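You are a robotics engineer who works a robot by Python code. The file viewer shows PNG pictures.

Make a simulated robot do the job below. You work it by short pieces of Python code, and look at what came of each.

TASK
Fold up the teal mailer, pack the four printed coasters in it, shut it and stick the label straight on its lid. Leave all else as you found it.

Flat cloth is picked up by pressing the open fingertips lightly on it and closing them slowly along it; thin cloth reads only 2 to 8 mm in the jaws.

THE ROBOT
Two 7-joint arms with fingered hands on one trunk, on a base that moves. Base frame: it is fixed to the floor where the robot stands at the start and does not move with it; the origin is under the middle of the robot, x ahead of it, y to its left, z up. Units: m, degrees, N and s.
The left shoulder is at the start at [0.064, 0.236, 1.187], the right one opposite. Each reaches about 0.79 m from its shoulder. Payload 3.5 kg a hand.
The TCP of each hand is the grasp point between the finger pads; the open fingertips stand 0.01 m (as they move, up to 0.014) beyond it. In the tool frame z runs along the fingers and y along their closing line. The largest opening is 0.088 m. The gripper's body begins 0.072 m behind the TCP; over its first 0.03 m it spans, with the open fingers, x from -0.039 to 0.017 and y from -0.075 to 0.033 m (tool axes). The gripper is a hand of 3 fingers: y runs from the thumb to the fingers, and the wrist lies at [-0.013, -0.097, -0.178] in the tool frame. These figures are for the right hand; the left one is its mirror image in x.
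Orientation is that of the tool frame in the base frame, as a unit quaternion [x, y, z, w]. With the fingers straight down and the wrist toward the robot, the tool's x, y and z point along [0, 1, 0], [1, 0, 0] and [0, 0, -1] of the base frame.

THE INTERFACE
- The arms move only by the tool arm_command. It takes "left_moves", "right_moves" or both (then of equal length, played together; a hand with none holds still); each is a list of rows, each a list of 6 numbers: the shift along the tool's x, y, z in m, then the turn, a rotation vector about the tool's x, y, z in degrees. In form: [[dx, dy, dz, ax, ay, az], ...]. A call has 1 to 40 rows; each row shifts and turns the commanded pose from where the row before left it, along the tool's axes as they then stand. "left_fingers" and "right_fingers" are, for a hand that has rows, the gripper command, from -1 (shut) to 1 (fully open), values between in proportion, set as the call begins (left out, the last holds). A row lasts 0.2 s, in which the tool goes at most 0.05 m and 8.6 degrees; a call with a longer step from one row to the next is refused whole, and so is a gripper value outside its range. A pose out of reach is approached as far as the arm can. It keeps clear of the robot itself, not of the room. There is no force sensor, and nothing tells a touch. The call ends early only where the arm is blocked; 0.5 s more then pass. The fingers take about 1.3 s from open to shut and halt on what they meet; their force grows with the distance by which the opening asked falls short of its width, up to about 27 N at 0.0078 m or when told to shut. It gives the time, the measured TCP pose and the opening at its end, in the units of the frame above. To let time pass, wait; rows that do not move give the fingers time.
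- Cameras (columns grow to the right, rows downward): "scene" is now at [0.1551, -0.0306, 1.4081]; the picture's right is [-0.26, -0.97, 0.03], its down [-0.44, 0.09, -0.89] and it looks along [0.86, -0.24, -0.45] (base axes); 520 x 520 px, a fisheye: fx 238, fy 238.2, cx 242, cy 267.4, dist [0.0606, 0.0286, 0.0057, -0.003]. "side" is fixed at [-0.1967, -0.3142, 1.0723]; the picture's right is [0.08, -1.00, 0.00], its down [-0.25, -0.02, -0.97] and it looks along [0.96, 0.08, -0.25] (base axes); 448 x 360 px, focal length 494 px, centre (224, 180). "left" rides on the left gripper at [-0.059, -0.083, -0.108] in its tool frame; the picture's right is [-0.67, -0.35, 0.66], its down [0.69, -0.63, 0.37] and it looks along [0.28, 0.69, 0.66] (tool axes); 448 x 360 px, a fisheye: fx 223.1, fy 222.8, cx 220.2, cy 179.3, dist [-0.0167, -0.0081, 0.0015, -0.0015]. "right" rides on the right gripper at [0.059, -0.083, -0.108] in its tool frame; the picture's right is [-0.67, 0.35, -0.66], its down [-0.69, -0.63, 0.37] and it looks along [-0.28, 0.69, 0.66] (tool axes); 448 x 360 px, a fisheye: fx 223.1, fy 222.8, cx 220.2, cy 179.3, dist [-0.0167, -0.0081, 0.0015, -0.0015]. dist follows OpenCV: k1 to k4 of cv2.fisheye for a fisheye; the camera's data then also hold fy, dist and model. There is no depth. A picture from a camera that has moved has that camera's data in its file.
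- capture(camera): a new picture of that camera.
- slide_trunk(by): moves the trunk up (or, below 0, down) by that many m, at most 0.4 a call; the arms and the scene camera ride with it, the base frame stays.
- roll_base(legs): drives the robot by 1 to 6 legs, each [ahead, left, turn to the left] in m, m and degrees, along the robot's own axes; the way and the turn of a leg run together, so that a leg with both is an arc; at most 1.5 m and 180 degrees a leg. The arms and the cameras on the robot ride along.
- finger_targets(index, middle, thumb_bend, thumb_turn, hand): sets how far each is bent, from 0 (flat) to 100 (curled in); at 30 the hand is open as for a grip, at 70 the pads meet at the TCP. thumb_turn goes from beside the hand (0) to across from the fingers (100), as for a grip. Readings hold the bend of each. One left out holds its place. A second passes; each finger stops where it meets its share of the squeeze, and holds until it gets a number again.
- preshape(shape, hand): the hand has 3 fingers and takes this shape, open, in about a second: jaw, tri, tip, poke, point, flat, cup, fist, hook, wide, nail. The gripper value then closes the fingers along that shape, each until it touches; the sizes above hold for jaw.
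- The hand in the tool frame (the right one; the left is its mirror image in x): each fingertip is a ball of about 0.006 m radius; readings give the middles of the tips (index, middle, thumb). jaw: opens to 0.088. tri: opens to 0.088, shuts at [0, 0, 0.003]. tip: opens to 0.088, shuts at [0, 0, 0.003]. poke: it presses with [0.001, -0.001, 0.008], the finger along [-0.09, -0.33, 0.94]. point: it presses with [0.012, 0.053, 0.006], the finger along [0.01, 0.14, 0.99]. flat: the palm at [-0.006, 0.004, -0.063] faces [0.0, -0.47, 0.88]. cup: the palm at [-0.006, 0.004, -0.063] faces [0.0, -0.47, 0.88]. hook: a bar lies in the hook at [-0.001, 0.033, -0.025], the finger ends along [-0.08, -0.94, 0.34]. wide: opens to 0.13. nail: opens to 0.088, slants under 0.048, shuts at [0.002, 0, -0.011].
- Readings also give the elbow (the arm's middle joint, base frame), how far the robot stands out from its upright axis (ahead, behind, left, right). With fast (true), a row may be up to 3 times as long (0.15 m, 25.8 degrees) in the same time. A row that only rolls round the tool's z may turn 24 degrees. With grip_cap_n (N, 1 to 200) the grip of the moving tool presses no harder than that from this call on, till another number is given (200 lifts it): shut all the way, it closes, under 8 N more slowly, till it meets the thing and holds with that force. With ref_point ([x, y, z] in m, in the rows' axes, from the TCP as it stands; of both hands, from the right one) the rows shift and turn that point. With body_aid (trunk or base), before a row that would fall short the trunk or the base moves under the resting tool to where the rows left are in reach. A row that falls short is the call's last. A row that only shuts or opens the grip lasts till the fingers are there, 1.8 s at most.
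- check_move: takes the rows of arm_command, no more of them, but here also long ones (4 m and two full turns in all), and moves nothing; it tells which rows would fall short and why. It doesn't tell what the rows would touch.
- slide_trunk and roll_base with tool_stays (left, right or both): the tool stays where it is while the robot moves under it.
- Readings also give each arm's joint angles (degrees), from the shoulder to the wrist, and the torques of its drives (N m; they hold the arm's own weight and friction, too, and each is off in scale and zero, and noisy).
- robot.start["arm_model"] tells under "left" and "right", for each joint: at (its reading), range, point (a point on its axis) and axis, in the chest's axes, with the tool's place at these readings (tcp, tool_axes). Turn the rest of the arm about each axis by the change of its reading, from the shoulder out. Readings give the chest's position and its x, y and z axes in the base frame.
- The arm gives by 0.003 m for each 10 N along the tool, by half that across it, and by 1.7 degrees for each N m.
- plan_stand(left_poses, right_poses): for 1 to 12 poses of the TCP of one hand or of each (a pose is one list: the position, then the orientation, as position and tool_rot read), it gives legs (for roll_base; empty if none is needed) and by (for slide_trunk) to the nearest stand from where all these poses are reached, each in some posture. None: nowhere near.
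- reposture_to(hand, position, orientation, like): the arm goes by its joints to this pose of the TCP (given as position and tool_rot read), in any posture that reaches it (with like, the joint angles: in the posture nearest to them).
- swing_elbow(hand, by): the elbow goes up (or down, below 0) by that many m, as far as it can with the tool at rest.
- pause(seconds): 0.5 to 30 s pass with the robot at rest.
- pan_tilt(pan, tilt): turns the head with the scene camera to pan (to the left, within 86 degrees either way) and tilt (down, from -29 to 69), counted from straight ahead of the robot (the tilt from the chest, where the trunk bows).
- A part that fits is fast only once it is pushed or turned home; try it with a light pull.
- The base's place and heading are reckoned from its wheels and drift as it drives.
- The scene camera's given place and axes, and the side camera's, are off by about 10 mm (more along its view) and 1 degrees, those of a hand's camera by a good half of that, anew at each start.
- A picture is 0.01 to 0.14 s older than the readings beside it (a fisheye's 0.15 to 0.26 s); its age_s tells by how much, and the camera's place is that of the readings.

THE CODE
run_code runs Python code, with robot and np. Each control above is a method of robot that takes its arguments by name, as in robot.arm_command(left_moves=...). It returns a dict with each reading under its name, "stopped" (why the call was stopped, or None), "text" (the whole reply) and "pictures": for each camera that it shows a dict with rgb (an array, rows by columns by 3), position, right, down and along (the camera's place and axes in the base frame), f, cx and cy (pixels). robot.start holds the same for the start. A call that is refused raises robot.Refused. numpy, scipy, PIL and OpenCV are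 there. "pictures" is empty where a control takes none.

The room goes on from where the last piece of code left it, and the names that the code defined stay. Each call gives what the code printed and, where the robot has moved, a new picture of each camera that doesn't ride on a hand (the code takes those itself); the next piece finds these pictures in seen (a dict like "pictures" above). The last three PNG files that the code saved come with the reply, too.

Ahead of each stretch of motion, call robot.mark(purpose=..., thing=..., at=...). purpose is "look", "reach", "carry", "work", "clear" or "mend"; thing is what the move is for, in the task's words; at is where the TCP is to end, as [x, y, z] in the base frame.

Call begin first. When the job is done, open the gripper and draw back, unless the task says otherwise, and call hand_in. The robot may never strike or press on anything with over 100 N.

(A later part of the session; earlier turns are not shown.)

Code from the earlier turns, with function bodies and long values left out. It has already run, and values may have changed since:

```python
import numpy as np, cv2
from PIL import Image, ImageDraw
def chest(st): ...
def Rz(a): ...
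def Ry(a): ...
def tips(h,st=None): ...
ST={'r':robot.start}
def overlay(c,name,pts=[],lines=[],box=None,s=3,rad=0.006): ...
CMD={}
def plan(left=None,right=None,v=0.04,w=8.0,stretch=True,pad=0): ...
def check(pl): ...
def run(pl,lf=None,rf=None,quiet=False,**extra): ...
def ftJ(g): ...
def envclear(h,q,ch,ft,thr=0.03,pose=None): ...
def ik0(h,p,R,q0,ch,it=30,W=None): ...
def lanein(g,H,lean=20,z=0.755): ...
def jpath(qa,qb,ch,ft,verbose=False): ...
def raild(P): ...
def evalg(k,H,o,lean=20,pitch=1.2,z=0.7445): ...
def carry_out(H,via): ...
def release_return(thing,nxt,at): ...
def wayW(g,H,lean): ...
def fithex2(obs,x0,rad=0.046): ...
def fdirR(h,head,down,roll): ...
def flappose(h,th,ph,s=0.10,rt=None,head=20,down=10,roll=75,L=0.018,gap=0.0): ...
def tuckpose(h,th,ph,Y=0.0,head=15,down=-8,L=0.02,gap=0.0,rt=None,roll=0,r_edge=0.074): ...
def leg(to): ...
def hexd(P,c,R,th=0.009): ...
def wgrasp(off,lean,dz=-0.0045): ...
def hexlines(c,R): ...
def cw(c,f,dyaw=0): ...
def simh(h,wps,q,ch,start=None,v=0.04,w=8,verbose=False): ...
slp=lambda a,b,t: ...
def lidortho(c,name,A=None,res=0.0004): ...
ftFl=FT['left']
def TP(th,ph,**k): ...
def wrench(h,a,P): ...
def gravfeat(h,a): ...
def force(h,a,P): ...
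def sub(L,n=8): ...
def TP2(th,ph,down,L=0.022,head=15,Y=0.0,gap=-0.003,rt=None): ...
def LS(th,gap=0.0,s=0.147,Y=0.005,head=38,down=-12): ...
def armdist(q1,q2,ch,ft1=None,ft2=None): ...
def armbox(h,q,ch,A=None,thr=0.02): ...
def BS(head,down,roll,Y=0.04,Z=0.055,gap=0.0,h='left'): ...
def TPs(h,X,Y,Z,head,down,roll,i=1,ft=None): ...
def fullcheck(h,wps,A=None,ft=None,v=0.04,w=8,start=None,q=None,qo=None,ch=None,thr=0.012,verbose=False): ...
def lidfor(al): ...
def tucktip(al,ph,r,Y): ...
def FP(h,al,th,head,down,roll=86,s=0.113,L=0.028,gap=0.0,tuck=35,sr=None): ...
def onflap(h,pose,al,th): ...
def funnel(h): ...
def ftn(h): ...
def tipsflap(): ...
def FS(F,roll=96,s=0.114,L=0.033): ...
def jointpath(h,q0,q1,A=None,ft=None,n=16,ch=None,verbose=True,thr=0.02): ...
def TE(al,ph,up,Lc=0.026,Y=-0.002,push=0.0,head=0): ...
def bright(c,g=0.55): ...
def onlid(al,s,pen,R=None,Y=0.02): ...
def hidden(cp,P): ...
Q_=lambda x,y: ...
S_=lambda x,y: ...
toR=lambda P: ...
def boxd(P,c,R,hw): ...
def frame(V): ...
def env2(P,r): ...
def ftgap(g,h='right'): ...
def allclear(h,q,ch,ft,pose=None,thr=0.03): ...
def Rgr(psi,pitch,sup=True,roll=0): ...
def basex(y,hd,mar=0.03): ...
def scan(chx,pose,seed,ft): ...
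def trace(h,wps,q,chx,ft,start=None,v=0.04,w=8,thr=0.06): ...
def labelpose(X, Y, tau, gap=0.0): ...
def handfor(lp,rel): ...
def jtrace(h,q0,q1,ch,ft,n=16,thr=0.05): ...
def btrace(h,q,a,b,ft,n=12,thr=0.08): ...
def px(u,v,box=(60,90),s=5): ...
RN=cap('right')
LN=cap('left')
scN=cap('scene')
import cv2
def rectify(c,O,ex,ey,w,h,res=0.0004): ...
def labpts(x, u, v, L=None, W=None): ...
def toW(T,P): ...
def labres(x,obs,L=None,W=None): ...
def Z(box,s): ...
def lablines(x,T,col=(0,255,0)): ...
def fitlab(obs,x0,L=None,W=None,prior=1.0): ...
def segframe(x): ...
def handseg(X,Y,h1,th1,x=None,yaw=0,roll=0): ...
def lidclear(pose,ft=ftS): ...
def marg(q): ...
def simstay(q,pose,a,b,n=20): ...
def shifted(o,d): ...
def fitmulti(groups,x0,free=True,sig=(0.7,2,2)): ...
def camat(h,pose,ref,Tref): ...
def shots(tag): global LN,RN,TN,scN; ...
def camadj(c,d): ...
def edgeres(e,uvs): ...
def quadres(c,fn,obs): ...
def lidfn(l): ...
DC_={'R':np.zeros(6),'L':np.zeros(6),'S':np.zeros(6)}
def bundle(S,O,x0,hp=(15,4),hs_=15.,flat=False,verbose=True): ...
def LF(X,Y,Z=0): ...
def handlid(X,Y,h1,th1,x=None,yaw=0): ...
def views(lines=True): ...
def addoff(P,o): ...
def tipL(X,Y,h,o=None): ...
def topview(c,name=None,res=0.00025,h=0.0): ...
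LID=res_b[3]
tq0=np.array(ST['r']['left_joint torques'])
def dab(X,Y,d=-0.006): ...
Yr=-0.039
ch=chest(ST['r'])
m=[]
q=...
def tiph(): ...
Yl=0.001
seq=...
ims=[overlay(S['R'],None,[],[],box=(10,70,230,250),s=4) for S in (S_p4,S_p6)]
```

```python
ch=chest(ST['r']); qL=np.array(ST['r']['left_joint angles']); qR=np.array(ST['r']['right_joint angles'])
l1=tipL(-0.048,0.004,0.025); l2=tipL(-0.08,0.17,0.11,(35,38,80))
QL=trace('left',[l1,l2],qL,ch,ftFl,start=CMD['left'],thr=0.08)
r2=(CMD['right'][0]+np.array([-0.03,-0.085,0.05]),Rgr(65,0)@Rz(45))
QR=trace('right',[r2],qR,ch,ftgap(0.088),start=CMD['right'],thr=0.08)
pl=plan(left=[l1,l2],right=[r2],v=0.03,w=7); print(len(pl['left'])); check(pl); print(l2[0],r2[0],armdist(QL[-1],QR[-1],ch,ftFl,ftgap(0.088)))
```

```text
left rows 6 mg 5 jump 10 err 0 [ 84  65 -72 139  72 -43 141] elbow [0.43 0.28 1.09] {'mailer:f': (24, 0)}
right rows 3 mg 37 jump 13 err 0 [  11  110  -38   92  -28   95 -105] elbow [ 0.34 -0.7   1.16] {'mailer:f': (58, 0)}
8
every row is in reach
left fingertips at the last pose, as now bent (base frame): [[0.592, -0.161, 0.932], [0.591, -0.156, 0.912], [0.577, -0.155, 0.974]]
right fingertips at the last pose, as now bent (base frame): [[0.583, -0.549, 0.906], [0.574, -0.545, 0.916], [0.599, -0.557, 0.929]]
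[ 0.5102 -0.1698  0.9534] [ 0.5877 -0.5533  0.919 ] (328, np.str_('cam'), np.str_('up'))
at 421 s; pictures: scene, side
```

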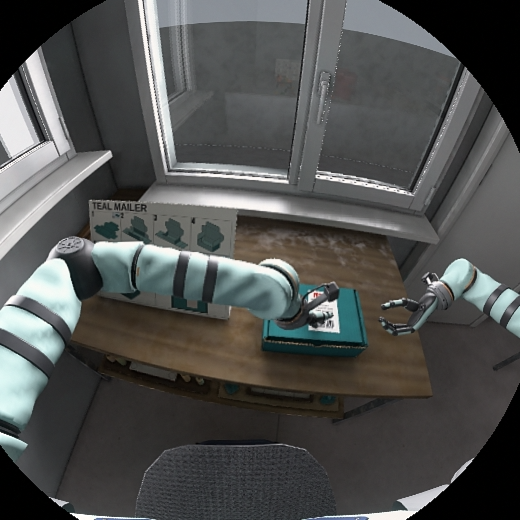

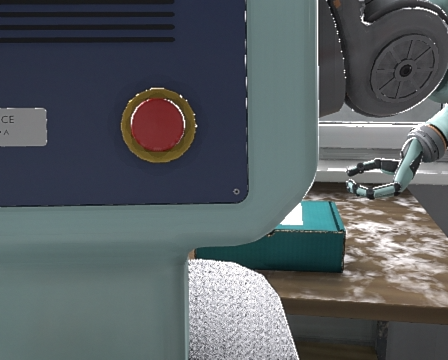

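```python
l2=tipL(-0.035,0.17,0.115,(35,42,80))
QL=trace('left',[l1,l2],qL,ch,ftFl,start=CMD['left'],thr=0.07); print(envclear('left',QL[-1],ch,ftFl,0.08))
r2=(CMD['right'][0]+np.array([0.0,-0.095,0.035]),Rgr(55,0)@Rz(50))
QR=trace('right',[r2],qR,ch,ftgap(0.088),start=CMD['right'],thr=0.08)
pl=plan(left=[l1,l2],right=[r2],v=0.03,w=7)
assert 'every row is in reach' in check(pl)['text'] and min(marg(q) for q in QL)>10 and min(marg(q) for q in QR)>10
robot.mark(purpose='clear',thing='teal mailer (hands clear of it)',at=[float(x) for x in l2[0]])
run(pl,rf=1.0)
shots('end')
overlay(scN,'a.png',[],[],s=2); overlay(RN,'b.png',[],[],s=2.5); overlay(LN,'c.png',[],[],s=2.5)
```

```text
left rows 6 mg 16 jump 8 err 0 [ 90  62 -73 128  90 -43 128] elbow [0.44 0.26 1.11] {'mailer:f': (24, 0)}
{}
right rows 4 mg 42 jump 11 err 0 [ 10 105 -36  88 -24  90 -94] elbow [ 0.34 -0.71  1.14] {'mailer:f': (49, 0)}
every row is in reach
left fingertips at the last pose, as now bent (base frame): [[0.638, -0.163, 0.937], [0.635, -0.157, 0.917], [0.625, -0.159, 0.98]]
right fingertips at the last pose, as now bent (base frame): [[0.613, -0.557, 0.892], [0.606, -0.552, 0.902], [0.629, -0.569, 0.913]]
left t=423.4 p [ 0.5573 -0.1703  0.9633] err mm [-0.3  2.6  0.3] rot [ 0.2 -0.1  0.1] gap 0.0 bend [0.0, 0.0, 32.0, 0.0] q [90, 62, -74, 128, 90, -43, 128]
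right t=423.4 p [ 0.6184 -0.5631  0.9055] err mm [0.7 0.2 1.5] rot [-0.4  0.1  0.3] gap 0.0816 bend [31.0, 30.0, 33.0, 98.0] q [10, 106, -36, 89, -24, 90, -94]
at 425 s; pictures: scene, side, a.png, b.png, c.png
```

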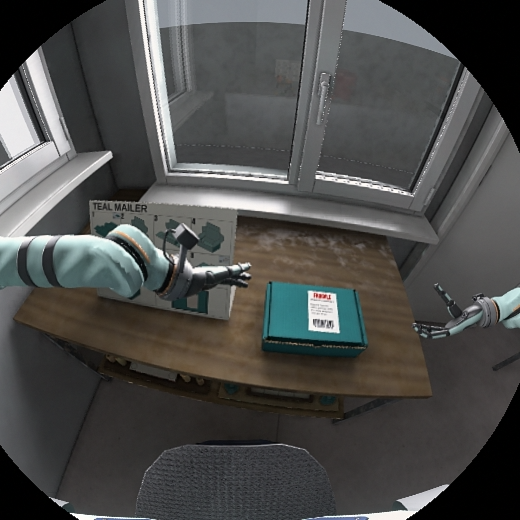

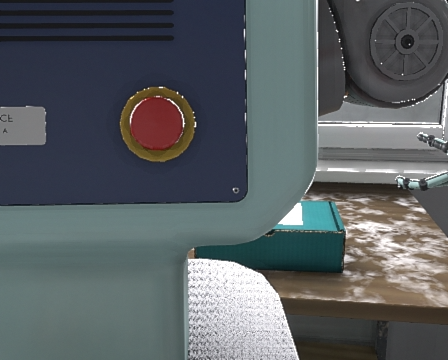

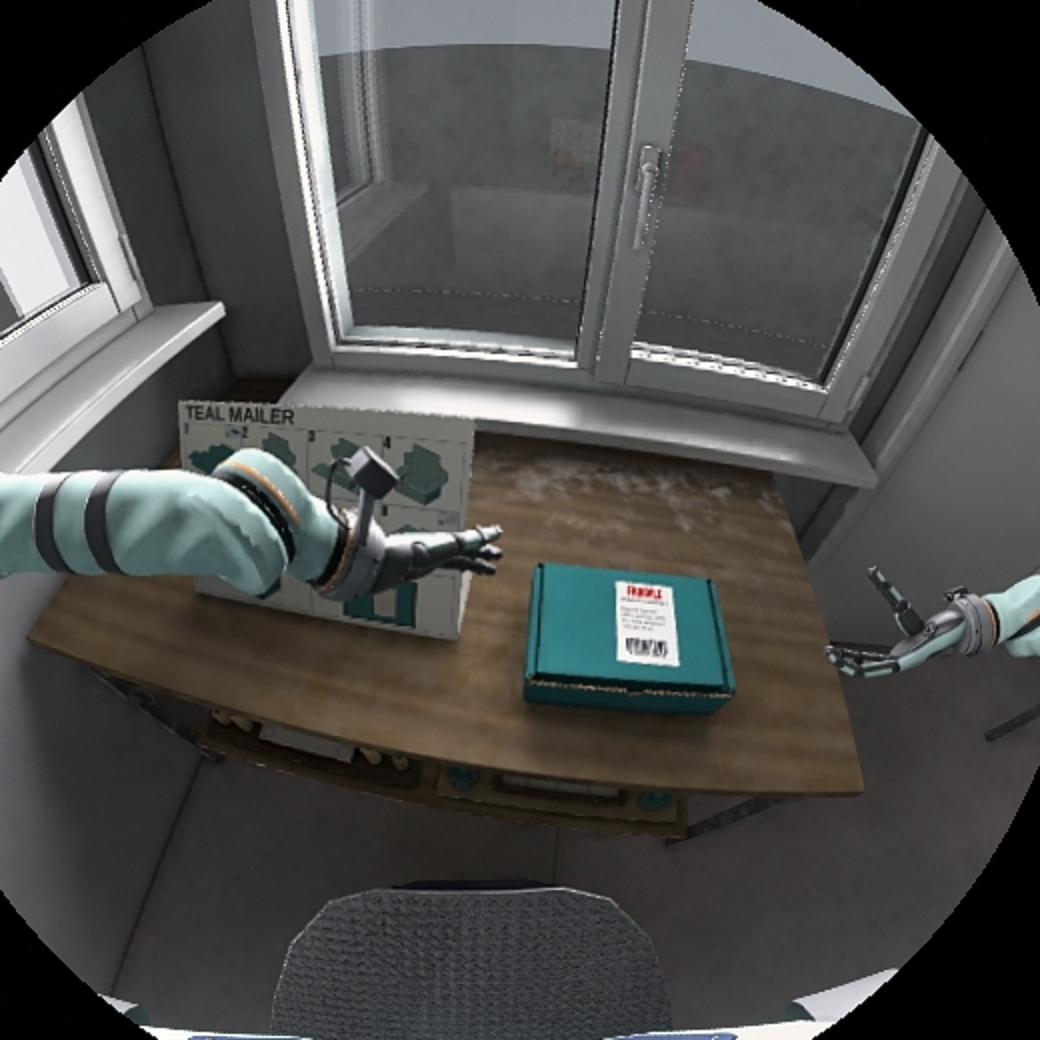

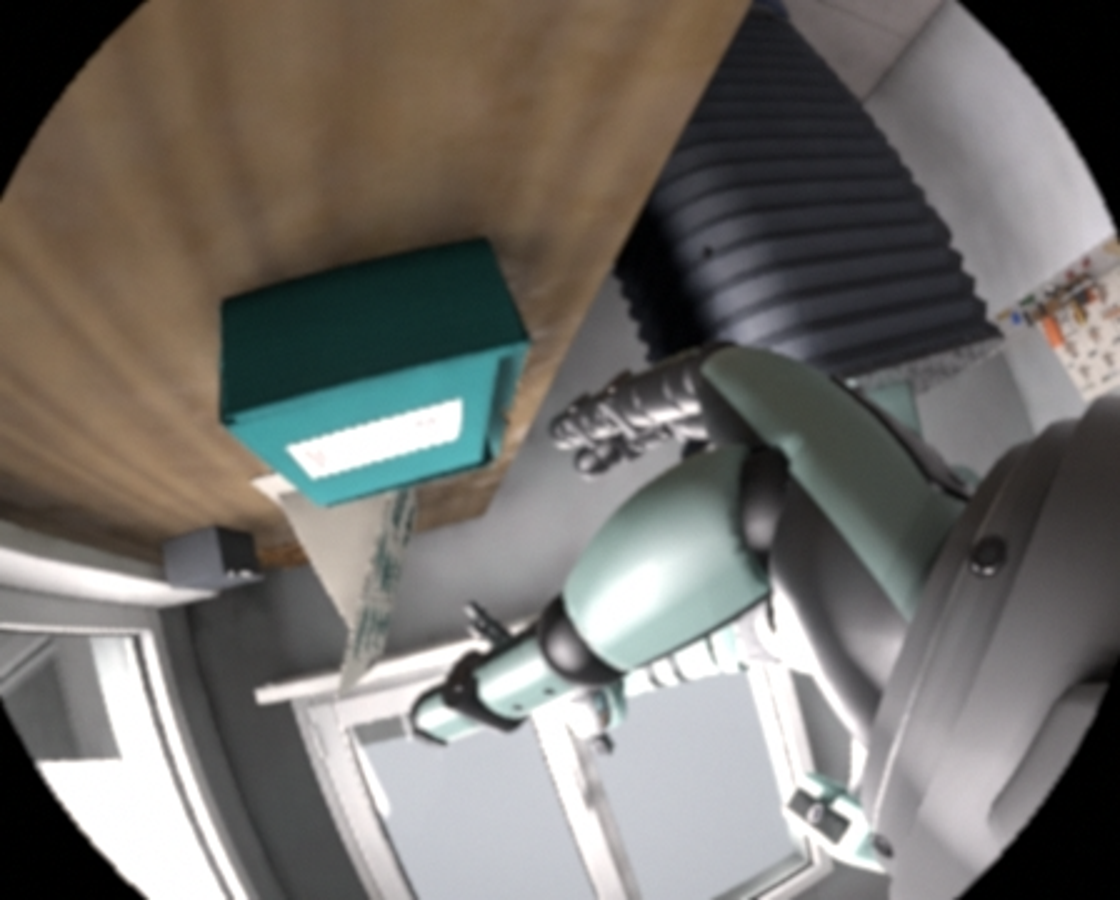

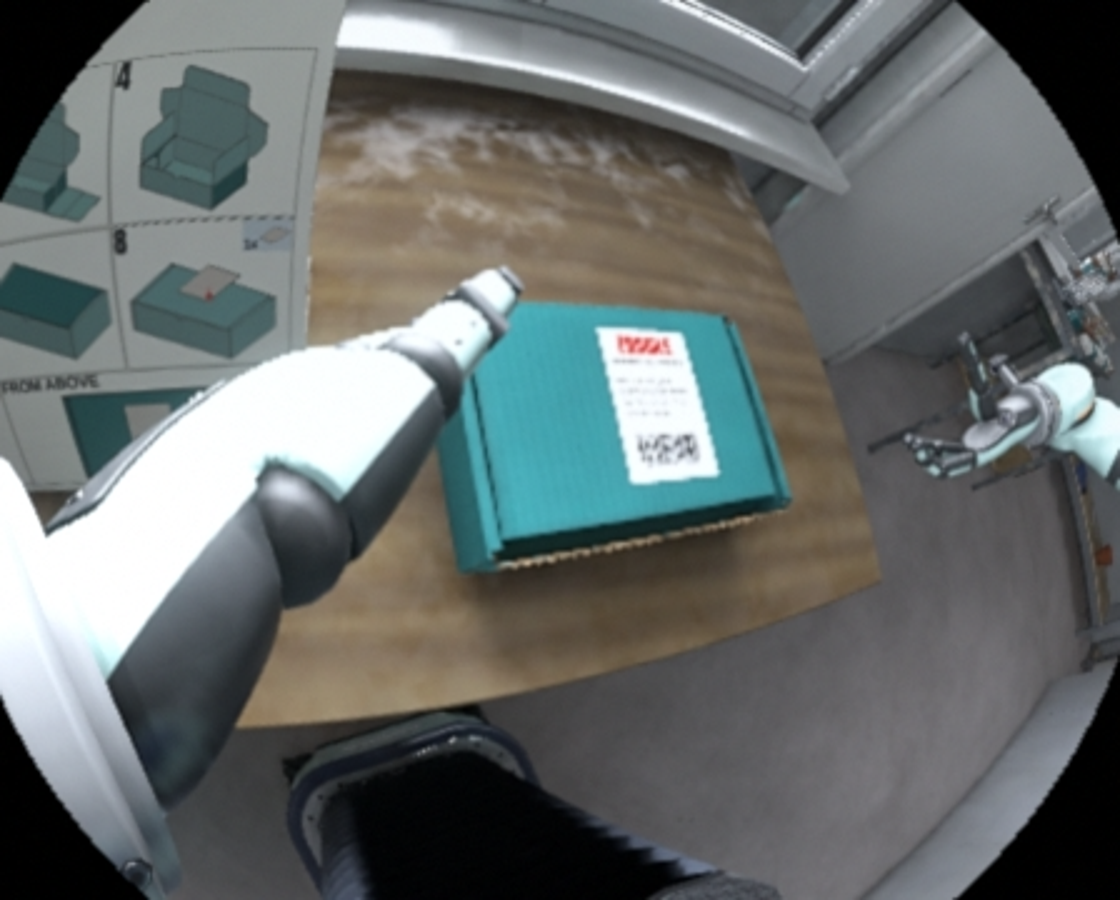

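```python
for nm,c in (('left',camadj(LN,DC_['L'])),('scene',camadj(scN,DC_['S']))):
    Rl=Rz(LID[3])@Ry(LID[4]); im=rectify(c,LF(0.075,0.06),-Rl[:,1],-Rl[:,0],0.16,0.15,0.00025)
    m=(im[...,0]>150).astype(np.uint8); cs,_=cv2.findContours(m,cv2.RETR_EXTERNAL,cv2.CHAIN_APPROX_NONE); k=max(cs,key=cv2.contourArea); mo=cv2.moments(k)
    ang=0.5*np.degrees(np.arctan2(2*mo['mu11'],mo['mu02']-mo['mu20'])); (cx,cy),(w,h),_=cv2.minAreaRect(k)
    print(nm,'angle',round(ang,1),'centre mm',round(75-cy*.25,1),round(60-cx*.25,1),'size',round(w*.25),round(h*.25))
topview(camadj(LN,DC_['L']),'a.png'); print(ST['r']['right_finger_gap'],ST['r']['left_shape'])
```

```text
left angle -2.2 centre mm -2.1 -18.1 size 79 117
scene angle -1.0 centre mm 0.6 -19.9 size 77 117
0.0816 flat
at 425 s; pictures: a.png
```

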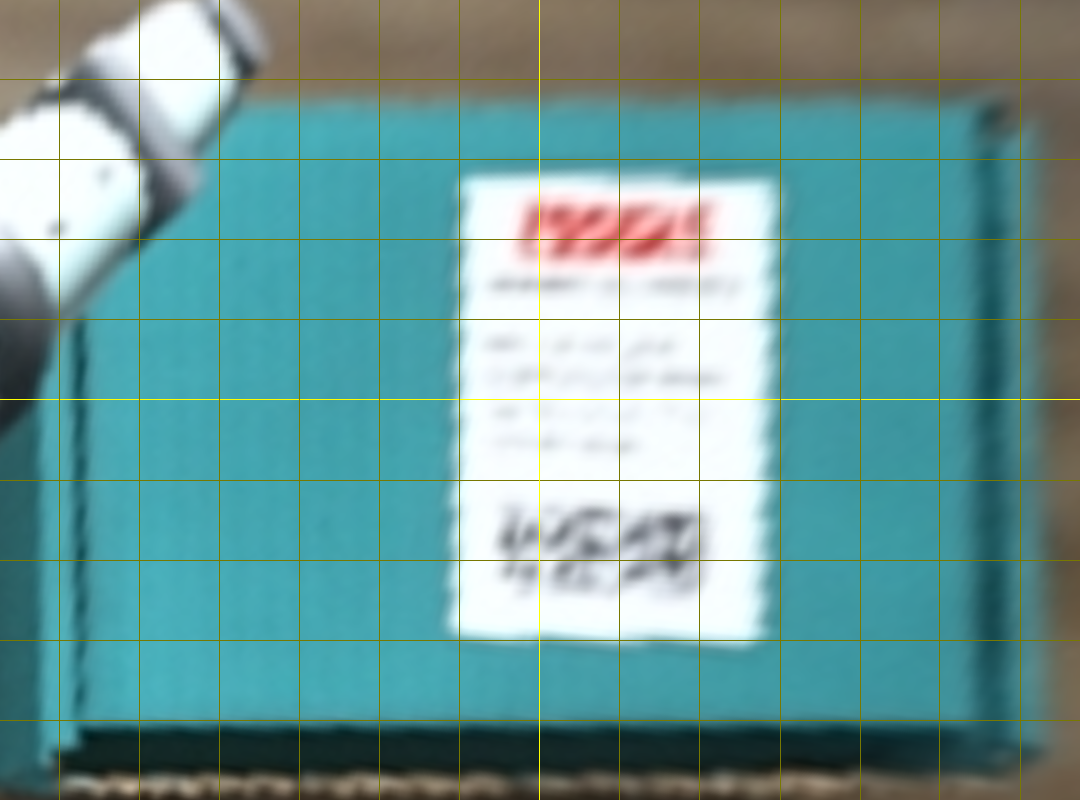

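Request:
hand_in()

```text
Handed in.
```

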